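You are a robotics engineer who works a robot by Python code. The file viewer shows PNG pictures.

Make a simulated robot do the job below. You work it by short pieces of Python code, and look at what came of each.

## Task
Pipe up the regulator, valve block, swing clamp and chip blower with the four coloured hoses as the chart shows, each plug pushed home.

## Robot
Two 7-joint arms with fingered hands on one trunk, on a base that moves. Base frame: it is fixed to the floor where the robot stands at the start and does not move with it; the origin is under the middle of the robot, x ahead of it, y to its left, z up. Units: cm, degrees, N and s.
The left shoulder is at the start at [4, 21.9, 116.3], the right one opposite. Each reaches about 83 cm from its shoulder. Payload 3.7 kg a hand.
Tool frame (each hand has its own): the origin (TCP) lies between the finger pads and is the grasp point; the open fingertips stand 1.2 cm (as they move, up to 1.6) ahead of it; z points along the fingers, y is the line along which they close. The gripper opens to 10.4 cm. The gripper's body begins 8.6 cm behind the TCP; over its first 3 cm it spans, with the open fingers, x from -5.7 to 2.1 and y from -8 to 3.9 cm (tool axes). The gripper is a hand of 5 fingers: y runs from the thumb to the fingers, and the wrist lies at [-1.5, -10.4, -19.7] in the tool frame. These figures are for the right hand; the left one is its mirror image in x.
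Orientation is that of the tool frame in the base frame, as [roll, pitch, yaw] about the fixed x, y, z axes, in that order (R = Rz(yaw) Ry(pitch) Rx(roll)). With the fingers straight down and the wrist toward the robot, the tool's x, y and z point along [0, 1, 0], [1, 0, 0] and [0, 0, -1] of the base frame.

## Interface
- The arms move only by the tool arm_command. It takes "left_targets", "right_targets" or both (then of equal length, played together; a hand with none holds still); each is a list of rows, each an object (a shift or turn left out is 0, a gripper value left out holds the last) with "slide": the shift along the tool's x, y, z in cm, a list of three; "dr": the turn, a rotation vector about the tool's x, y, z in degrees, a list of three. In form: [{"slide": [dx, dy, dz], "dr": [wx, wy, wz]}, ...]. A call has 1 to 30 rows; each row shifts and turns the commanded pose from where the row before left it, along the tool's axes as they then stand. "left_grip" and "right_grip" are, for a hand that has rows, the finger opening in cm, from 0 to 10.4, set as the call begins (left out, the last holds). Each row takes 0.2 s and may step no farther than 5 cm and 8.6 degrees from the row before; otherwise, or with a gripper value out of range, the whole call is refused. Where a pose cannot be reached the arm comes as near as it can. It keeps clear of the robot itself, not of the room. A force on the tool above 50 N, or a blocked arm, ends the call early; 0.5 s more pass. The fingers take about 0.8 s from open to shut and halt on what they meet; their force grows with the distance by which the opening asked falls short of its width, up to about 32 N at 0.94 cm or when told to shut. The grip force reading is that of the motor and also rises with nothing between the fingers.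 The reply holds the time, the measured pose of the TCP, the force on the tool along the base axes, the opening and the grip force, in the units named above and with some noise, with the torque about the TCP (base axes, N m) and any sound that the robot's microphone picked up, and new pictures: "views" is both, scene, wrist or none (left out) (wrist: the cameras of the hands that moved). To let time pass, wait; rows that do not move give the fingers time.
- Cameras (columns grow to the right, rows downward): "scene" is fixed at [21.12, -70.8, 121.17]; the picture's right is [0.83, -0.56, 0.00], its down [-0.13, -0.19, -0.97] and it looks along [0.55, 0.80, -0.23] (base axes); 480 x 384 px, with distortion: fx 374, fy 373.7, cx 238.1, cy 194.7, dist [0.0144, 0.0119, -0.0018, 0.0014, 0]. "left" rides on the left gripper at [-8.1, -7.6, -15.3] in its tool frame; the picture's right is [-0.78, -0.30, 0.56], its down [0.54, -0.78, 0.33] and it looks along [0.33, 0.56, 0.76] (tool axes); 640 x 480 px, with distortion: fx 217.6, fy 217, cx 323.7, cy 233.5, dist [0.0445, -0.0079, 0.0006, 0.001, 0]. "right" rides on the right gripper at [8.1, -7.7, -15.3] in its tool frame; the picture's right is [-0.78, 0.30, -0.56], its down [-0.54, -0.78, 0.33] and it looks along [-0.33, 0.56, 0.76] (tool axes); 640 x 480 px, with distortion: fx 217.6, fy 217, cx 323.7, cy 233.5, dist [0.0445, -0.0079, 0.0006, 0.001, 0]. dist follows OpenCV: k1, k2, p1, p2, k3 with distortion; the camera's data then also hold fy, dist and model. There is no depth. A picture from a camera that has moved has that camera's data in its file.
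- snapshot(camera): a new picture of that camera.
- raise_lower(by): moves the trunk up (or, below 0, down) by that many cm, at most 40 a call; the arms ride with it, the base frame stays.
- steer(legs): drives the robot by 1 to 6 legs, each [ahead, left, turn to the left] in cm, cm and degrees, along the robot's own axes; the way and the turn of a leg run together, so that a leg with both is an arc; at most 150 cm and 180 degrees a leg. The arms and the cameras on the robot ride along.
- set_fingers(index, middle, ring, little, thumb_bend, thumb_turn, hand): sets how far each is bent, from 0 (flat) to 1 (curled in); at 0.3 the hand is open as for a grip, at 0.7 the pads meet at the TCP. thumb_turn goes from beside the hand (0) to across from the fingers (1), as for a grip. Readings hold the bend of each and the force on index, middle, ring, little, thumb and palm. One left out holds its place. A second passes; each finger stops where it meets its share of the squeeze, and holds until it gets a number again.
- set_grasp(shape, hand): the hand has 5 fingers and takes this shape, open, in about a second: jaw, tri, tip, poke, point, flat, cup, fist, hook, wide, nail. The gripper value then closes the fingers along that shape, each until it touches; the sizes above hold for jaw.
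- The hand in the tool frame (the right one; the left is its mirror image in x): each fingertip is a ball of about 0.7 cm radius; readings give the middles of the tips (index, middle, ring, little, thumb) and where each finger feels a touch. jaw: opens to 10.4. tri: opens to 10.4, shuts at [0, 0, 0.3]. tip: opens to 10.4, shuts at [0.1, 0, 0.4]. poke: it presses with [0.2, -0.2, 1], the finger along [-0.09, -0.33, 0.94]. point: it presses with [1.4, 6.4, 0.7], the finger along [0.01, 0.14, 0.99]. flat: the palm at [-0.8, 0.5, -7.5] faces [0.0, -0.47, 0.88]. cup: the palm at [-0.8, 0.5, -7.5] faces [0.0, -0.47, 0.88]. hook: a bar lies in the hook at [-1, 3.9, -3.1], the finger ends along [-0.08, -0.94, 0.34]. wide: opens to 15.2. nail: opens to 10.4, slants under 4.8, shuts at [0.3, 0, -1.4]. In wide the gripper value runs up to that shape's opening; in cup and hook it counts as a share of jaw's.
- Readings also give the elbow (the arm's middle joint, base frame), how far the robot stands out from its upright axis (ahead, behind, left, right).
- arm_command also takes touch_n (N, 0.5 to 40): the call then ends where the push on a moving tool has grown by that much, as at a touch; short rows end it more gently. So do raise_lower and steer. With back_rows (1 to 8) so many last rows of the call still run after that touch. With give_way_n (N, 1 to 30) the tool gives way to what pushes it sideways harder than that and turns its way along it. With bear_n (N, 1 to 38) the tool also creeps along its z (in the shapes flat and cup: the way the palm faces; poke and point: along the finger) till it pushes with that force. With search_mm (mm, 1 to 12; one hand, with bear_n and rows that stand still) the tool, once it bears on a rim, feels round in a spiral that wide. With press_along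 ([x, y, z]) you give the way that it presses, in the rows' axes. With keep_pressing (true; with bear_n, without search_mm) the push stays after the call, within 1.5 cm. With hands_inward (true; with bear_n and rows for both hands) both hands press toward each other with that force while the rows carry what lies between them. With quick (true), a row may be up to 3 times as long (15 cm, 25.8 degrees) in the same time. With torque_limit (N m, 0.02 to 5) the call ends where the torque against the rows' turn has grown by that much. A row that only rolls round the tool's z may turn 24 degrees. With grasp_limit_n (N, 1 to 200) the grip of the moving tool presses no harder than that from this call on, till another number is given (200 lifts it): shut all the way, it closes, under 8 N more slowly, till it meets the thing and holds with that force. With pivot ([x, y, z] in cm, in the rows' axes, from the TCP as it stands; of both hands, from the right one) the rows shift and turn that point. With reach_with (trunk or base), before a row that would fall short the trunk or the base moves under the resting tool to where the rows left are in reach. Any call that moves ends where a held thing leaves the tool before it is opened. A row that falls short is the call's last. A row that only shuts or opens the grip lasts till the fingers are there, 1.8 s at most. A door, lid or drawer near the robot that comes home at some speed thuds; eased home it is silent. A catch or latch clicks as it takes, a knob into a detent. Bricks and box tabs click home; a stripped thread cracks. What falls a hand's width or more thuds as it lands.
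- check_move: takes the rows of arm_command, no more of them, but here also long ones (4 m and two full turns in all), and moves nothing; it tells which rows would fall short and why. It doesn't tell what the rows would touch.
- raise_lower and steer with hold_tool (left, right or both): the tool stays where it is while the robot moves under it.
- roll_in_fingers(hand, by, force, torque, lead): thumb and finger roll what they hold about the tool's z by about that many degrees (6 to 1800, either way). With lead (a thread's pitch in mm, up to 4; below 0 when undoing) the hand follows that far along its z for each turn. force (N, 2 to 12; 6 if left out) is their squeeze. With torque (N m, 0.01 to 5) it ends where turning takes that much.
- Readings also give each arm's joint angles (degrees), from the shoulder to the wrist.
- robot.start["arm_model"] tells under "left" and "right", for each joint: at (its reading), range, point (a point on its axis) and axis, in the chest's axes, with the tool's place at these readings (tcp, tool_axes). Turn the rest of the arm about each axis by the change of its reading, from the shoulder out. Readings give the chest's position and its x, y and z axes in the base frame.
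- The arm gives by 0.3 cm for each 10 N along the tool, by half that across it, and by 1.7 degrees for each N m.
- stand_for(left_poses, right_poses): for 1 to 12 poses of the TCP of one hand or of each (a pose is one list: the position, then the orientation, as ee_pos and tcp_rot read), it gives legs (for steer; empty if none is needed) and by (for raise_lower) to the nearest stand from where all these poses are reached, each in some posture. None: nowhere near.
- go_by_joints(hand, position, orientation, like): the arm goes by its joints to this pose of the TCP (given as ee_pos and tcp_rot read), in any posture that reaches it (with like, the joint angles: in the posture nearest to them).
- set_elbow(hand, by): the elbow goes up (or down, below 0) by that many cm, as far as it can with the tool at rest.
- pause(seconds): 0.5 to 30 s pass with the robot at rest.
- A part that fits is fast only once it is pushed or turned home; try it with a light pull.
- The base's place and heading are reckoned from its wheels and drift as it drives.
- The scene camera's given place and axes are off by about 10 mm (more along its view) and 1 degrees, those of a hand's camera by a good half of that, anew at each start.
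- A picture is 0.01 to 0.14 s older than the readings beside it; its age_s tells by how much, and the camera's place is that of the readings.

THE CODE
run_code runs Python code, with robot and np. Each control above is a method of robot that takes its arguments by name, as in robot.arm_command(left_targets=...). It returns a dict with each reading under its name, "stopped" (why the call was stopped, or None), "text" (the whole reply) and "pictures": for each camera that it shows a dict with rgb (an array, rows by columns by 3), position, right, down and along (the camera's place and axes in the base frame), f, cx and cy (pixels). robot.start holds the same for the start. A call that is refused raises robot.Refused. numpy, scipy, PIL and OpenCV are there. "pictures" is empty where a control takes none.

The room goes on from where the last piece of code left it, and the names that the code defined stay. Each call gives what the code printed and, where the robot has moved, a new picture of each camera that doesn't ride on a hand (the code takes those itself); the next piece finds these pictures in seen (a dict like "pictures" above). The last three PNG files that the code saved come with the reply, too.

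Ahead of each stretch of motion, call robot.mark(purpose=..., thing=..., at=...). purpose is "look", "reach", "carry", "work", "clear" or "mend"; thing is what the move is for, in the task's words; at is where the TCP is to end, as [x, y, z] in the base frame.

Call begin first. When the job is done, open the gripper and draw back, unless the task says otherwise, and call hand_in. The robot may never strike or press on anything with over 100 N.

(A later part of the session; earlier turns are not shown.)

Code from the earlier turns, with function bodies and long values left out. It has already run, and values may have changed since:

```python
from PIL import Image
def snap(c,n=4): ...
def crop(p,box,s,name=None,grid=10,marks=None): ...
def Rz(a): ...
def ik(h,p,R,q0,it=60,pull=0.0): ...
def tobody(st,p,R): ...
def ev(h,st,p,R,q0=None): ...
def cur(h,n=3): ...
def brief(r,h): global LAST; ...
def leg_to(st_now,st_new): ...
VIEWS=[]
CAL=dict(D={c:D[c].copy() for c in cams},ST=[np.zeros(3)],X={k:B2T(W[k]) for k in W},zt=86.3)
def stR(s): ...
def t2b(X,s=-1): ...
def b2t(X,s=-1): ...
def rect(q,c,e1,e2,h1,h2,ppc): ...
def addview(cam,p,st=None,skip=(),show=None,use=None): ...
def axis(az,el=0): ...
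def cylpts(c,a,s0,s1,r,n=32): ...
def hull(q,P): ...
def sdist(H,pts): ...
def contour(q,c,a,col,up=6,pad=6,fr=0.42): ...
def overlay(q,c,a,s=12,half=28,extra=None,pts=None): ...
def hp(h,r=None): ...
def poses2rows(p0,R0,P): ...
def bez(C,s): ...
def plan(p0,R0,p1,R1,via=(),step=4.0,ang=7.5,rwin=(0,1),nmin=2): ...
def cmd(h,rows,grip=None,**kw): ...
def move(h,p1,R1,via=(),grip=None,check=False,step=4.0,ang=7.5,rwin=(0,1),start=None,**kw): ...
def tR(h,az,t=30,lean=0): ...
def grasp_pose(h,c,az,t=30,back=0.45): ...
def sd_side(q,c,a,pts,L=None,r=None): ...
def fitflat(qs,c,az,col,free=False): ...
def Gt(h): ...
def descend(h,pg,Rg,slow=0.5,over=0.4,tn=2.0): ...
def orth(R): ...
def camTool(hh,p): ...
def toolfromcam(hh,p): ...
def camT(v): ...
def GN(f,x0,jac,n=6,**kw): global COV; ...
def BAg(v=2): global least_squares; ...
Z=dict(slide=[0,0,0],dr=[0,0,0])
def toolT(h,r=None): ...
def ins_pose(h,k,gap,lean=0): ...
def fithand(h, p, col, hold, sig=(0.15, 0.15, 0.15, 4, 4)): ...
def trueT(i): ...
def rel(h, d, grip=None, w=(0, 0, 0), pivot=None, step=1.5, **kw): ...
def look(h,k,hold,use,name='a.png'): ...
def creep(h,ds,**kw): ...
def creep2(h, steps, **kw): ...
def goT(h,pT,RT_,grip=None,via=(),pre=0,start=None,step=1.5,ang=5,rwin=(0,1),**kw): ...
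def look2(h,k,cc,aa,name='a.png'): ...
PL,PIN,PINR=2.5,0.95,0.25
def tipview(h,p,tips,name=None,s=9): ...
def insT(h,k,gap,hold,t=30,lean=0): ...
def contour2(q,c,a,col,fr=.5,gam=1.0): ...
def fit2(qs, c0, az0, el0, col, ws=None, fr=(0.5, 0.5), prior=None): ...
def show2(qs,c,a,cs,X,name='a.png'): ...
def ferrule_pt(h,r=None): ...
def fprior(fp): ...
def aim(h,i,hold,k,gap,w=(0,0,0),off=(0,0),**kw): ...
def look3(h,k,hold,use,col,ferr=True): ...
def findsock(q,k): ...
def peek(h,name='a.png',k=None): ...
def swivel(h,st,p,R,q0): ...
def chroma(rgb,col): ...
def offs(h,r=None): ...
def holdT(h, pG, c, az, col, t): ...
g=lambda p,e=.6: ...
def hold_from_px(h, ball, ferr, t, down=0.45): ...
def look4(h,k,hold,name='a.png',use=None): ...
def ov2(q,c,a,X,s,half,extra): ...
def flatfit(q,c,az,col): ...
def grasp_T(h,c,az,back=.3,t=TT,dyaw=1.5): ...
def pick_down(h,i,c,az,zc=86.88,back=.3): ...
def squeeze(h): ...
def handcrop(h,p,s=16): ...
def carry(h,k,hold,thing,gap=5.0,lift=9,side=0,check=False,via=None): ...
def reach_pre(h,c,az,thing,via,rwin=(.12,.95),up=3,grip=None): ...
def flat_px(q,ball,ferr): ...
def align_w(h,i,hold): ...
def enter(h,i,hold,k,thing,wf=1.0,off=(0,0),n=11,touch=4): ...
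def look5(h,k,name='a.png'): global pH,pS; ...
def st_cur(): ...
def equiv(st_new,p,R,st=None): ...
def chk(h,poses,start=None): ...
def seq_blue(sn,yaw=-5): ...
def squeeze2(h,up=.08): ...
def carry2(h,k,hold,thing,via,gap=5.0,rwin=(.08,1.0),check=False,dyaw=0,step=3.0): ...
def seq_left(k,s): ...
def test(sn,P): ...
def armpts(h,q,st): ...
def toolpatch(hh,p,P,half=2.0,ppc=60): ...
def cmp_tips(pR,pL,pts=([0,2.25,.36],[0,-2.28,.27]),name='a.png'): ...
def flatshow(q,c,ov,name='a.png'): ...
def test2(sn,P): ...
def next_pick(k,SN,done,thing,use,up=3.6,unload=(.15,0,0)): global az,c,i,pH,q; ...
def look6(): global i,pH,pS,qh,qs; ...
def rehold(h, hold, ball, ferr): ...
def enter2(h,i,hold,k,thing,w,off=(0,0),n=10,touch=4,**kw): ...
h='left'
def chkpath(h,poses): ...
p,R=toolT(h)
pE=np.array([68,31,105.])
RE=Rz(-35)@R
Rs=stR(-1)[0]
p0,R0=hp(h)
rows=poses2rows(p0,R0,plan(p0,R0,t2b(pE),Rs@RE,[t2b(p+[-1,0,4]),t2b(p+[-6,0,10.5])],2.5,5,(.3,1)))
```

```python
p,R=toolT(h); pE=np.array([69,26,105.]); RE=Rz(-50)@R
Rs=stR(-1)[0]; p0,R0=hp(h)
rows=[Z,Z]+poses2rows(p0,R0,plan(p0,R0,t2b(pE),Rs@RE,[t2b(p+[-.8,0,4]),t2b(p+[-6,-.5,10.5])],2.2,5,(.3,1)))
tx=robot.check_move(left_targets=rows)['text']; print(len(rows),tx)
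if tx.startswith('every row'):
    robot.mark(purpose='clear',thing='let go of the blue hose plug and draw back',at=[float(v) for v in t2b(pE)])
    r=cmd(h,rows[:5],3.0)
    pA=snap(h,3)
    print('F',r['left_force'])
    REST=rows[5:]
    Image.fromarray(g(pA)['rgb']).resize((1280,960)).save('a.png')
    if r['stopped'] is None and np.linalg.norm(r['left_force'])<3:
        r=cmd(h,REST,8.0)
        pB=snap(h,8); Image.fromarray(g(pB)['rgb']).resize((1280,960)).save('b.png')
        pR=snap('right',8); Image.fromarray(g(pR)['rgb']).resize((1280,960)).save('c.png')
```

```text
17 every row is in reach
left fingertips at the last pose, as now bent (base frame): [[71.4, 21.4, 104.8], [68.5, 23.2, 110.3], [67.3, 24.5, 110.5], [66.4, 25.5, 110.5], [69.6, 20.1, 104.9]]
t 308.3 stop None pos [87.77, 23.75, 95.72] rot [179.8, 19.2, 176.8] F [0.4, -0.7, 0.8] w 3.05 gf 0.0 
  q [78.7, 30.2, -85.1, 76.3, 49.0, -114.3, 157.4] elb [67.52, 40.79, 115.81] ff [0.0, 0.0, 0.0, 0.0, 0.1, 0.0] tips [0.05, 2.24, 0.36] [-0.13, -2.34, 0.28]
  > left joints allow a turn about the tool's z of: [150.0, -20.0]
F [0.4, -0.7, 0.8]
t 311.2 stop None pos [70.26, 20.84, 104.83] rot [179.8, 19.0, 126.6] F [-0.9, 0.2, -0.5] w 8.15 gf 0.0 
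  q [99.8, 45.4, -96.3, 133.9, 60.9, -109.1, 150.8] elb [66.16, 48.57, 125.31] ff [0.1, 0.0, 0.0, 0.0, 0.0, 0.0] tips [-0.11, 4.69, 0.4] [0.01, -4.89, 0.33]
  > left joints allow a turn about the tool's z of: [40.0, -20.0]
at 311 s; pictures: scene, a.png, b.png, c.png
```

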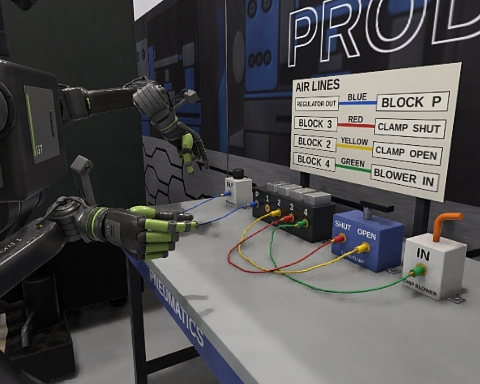

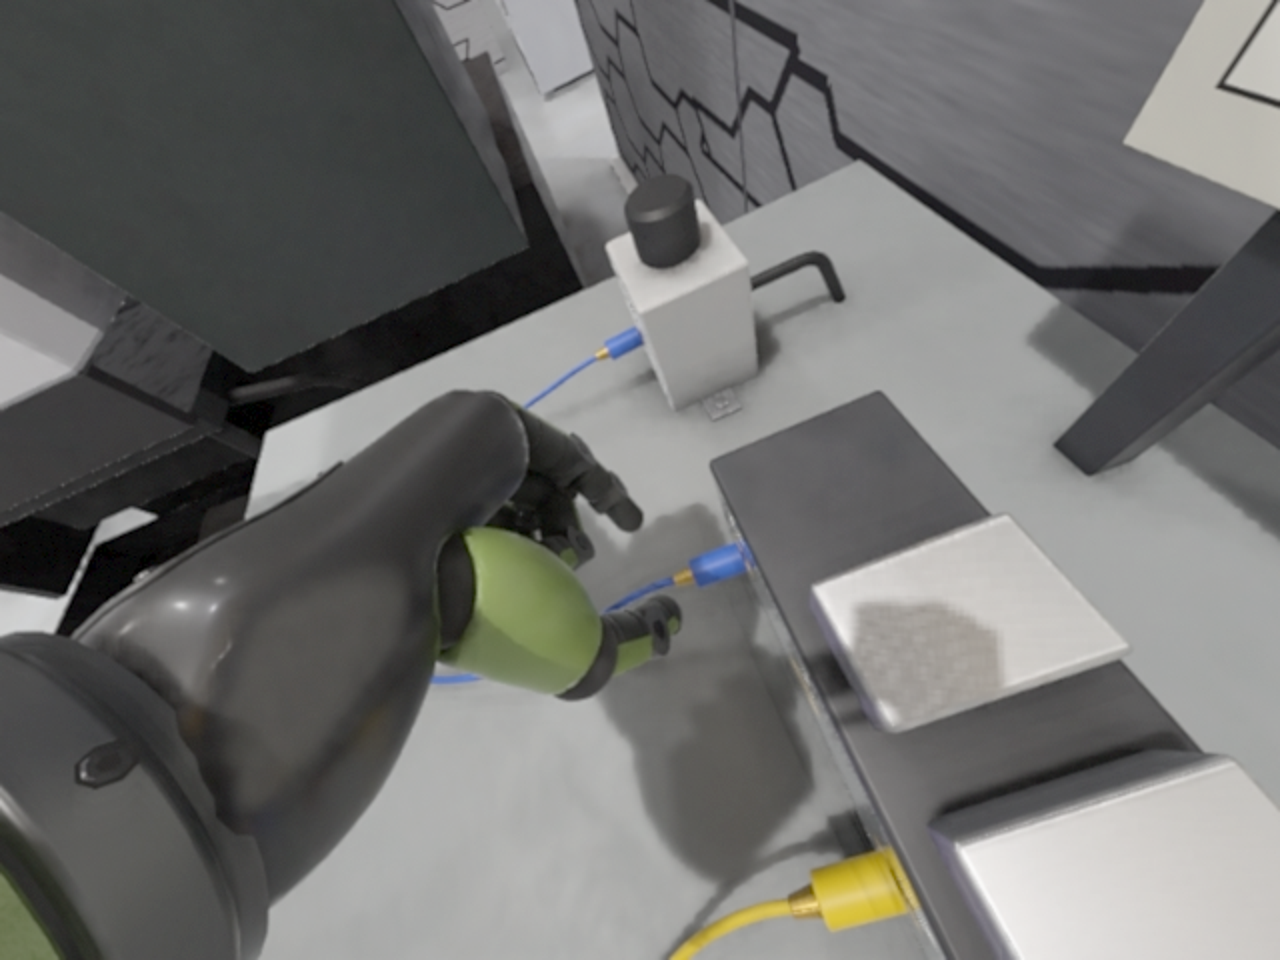

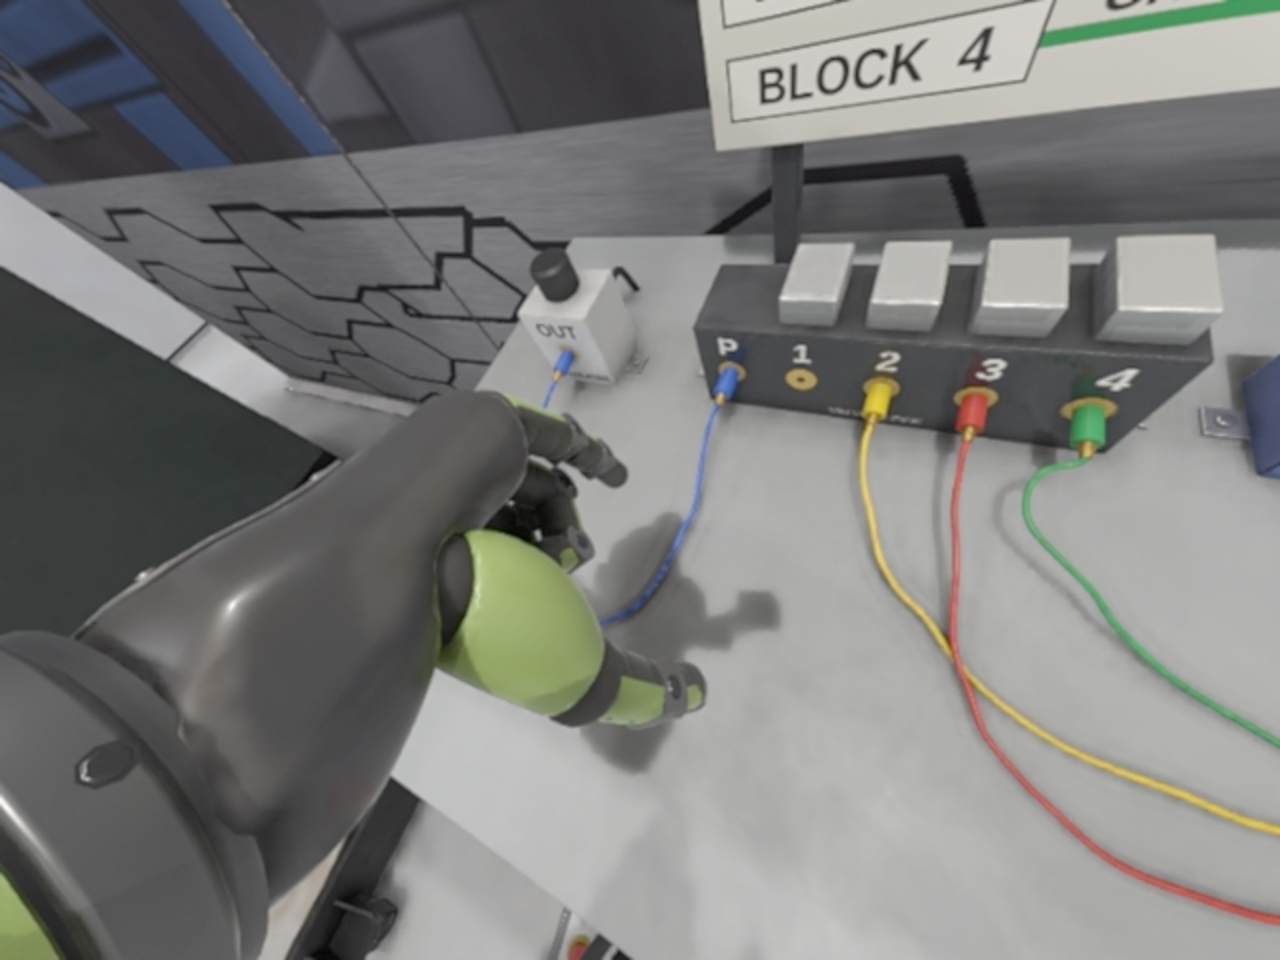

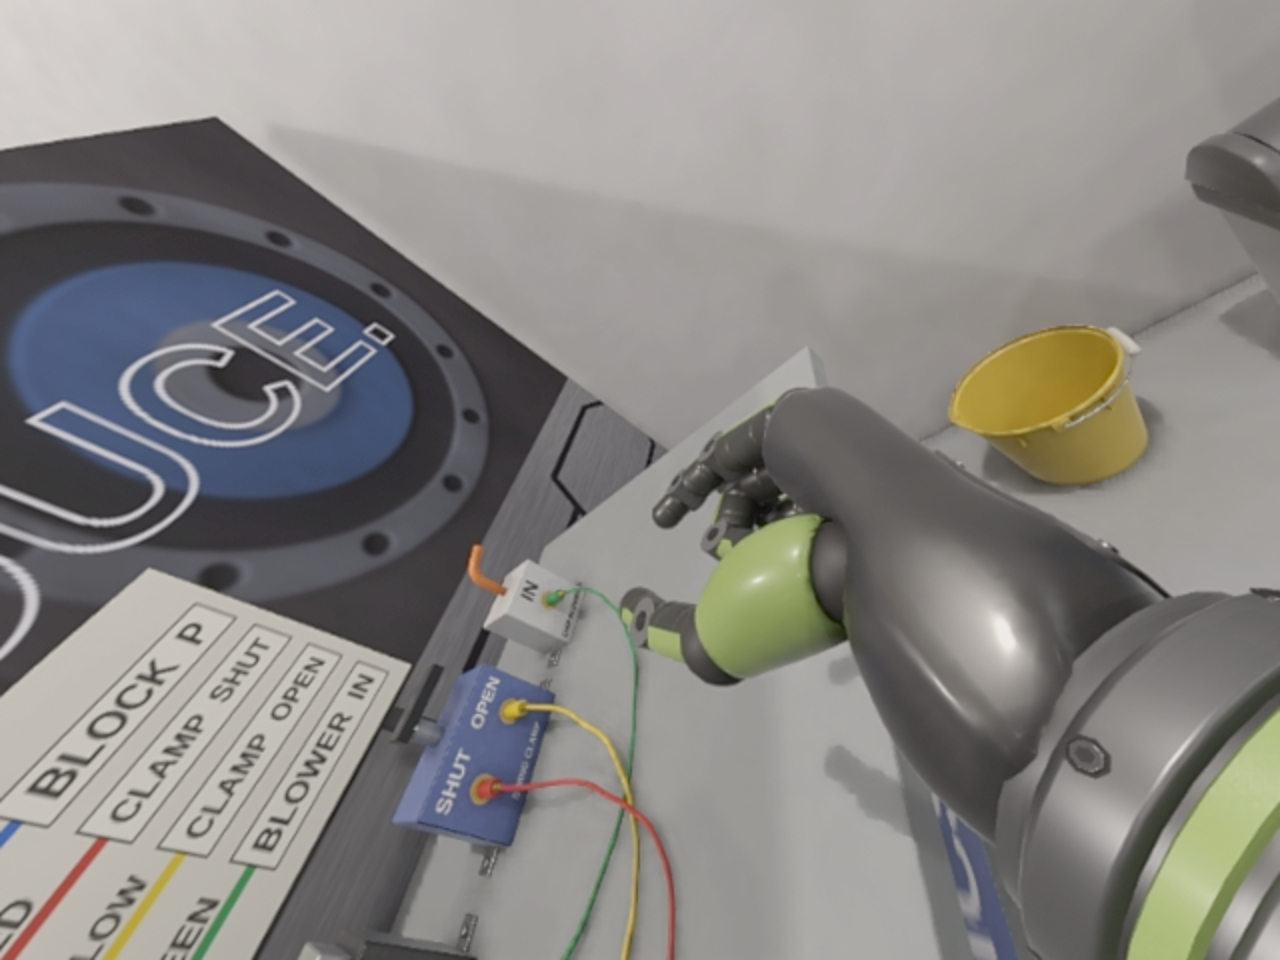

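```python
pS=snap('scene',25); qs=g(camT(dict(cam='scene',p=pS,st=0)),.7)
K=['OUT','P','2','3','4','SHUT','OPEN','IN']; T=[]
for k in K:
    X=CAL['X'][k]; aa=np.array([1.,0,0]); cc=X-aa*(PL/2+.08)
    im=ov2(qs,cc,aa,X,14,16,[]); T.append(np.array(Image.fromarray(im).resize((448,448))))
Image.fromarray(np.vstack([np.hstack(T[:4]),np.hstack(T[4:])])).save('a.png')
Image.fromarray(crop(qs,(195,150,480,310),6)).save('b.png')
iL,_=addview('left',pB,use=[]); q=g(camT(VIEWS[iL]),.8); T=[]
for k in K[:5]:
    X=CAL['X'][k]; cc=X-aa*(PL/2+.08); T.append(np.array(Image.fromarray(ov2(q,cc,aa,X,9,25,[])).resize((448,448))))
iR,_=addview('right',pR,use=[]); q=g(camT(VIEWS[iR]),.8)
for k in K[5:]:
    X=CAL['X'][k]; cc=X-aa*(PL/2+.08); T.append(np.array(Image.fromarray(ov2(q,cc,aa,X,14,16,[])).resize((448,448))))
Image.fromarray(np.vstack([np.hstack(T[:4]),np.hstack(T[4:])])).save('c.png')
```

```text
left 90 {}
right 91 {}
at 311 s; pictures: a.png, b.png, c.png
```

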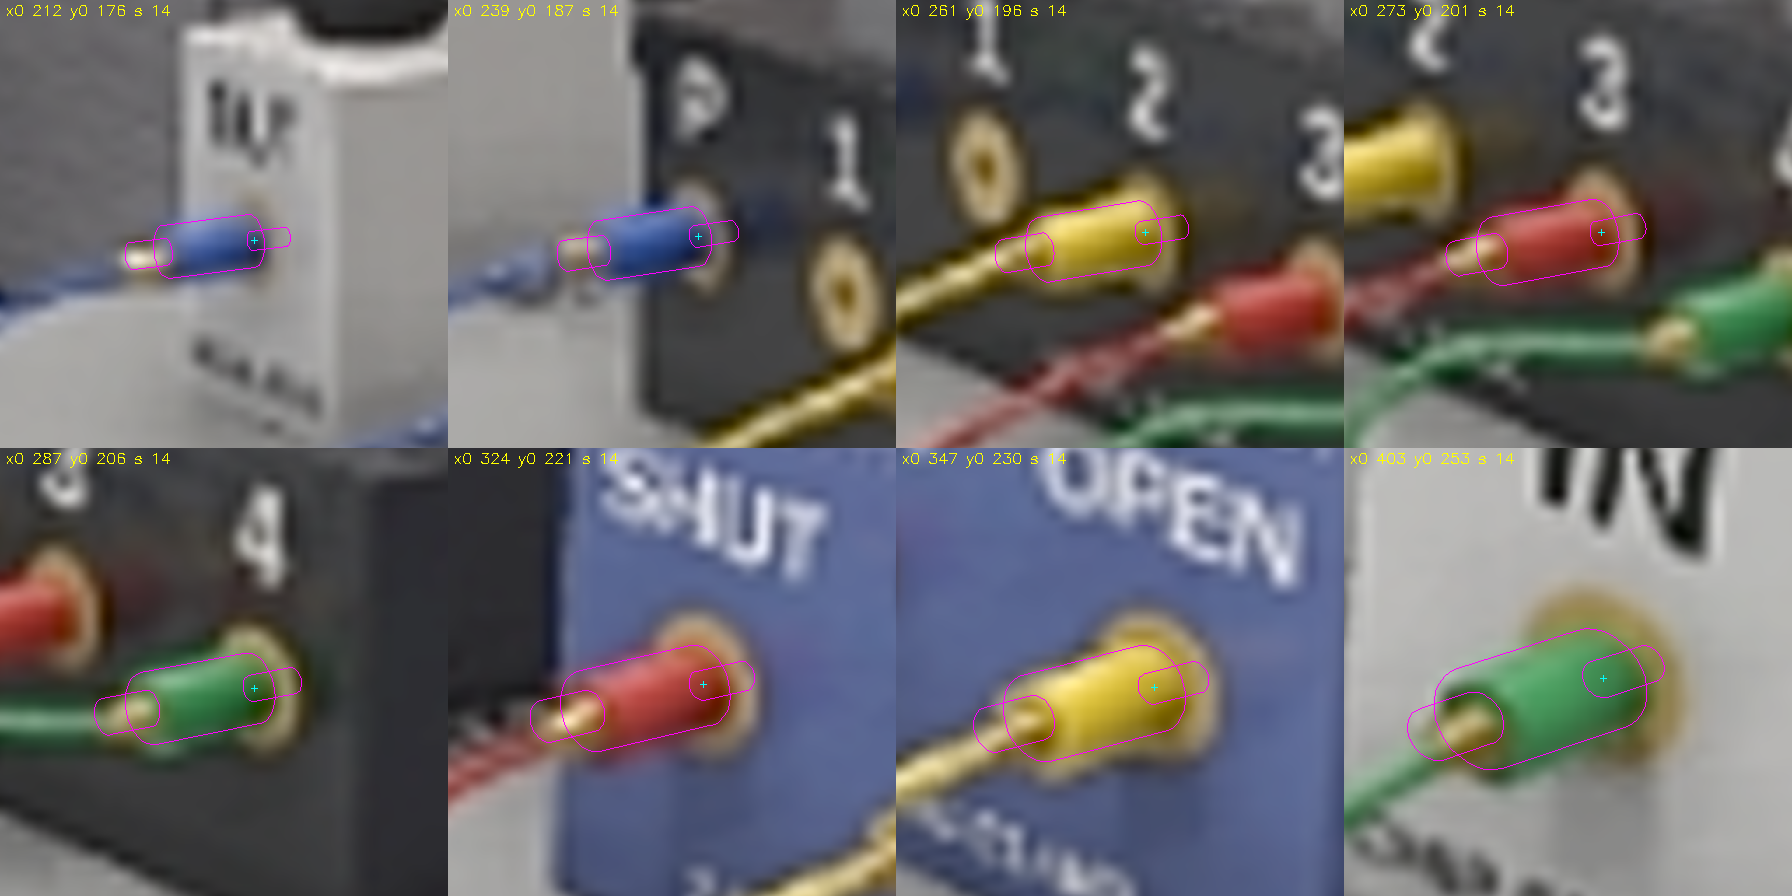

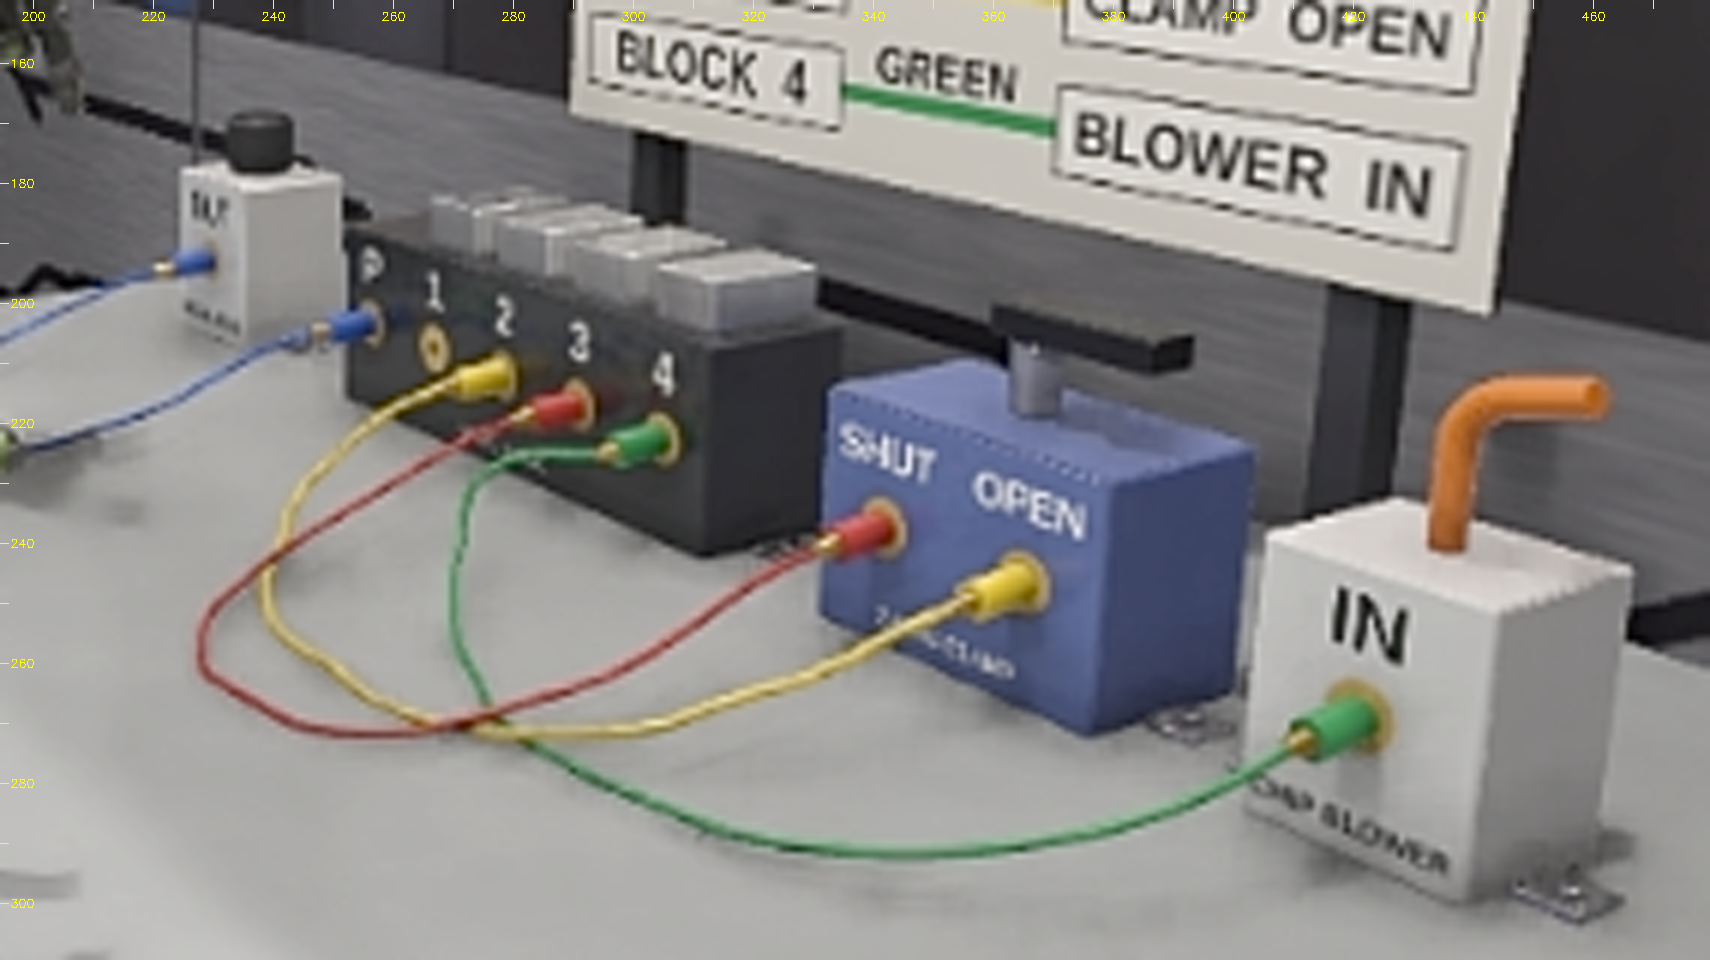

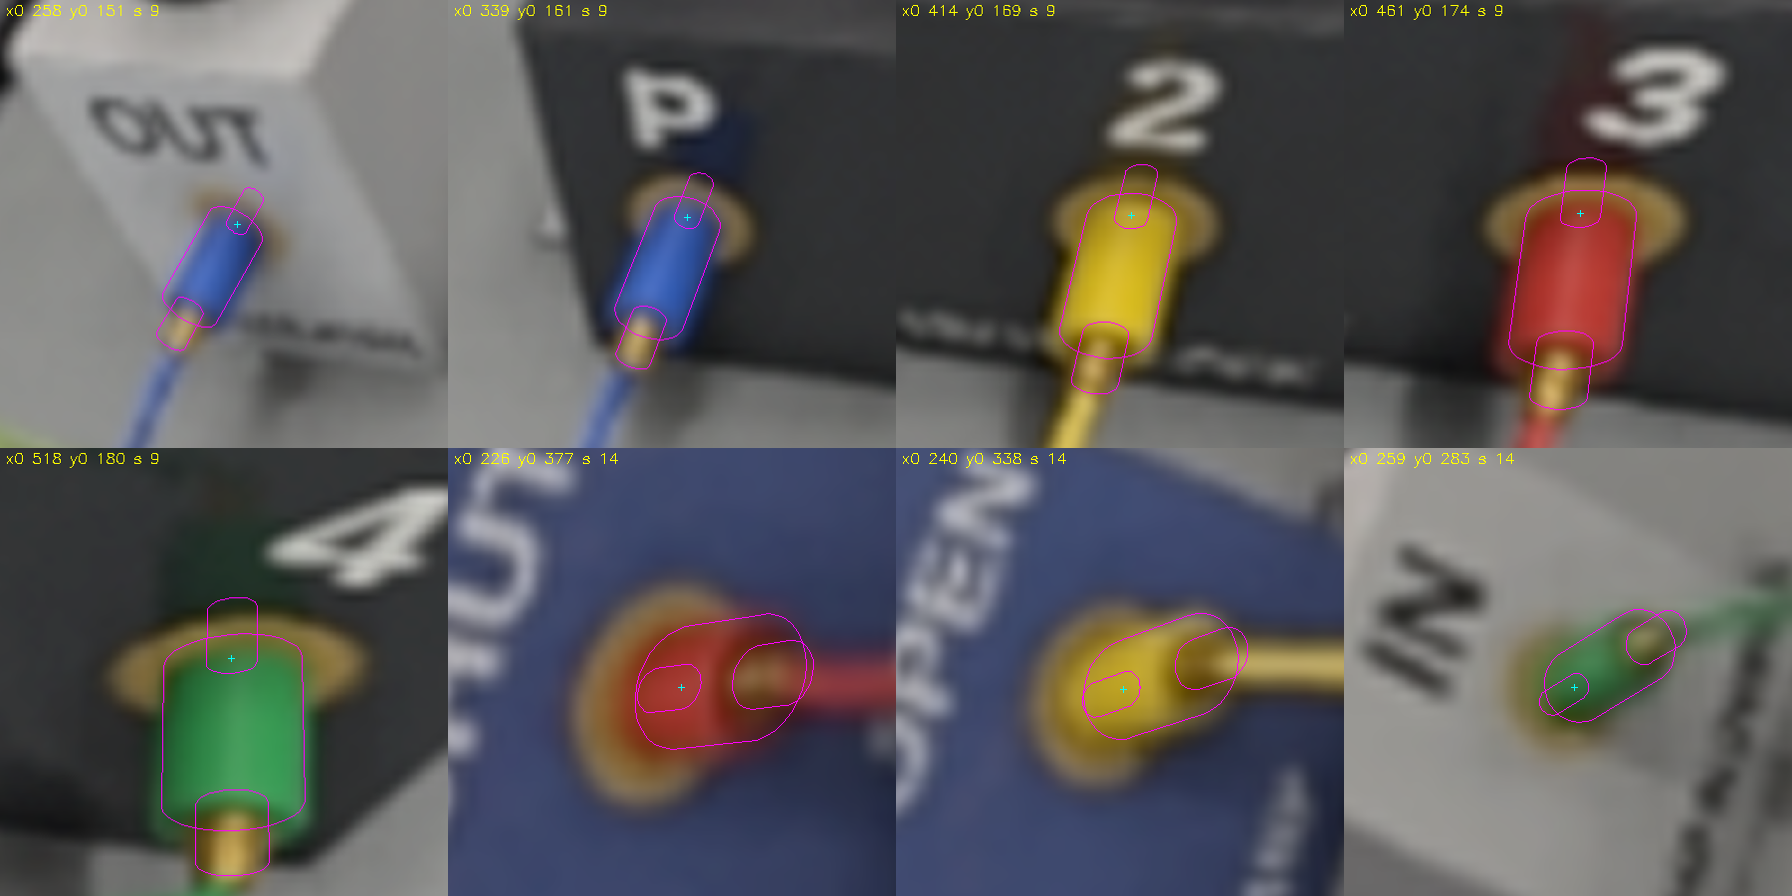

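Request:
hand_in()

```text
Handed in.
```

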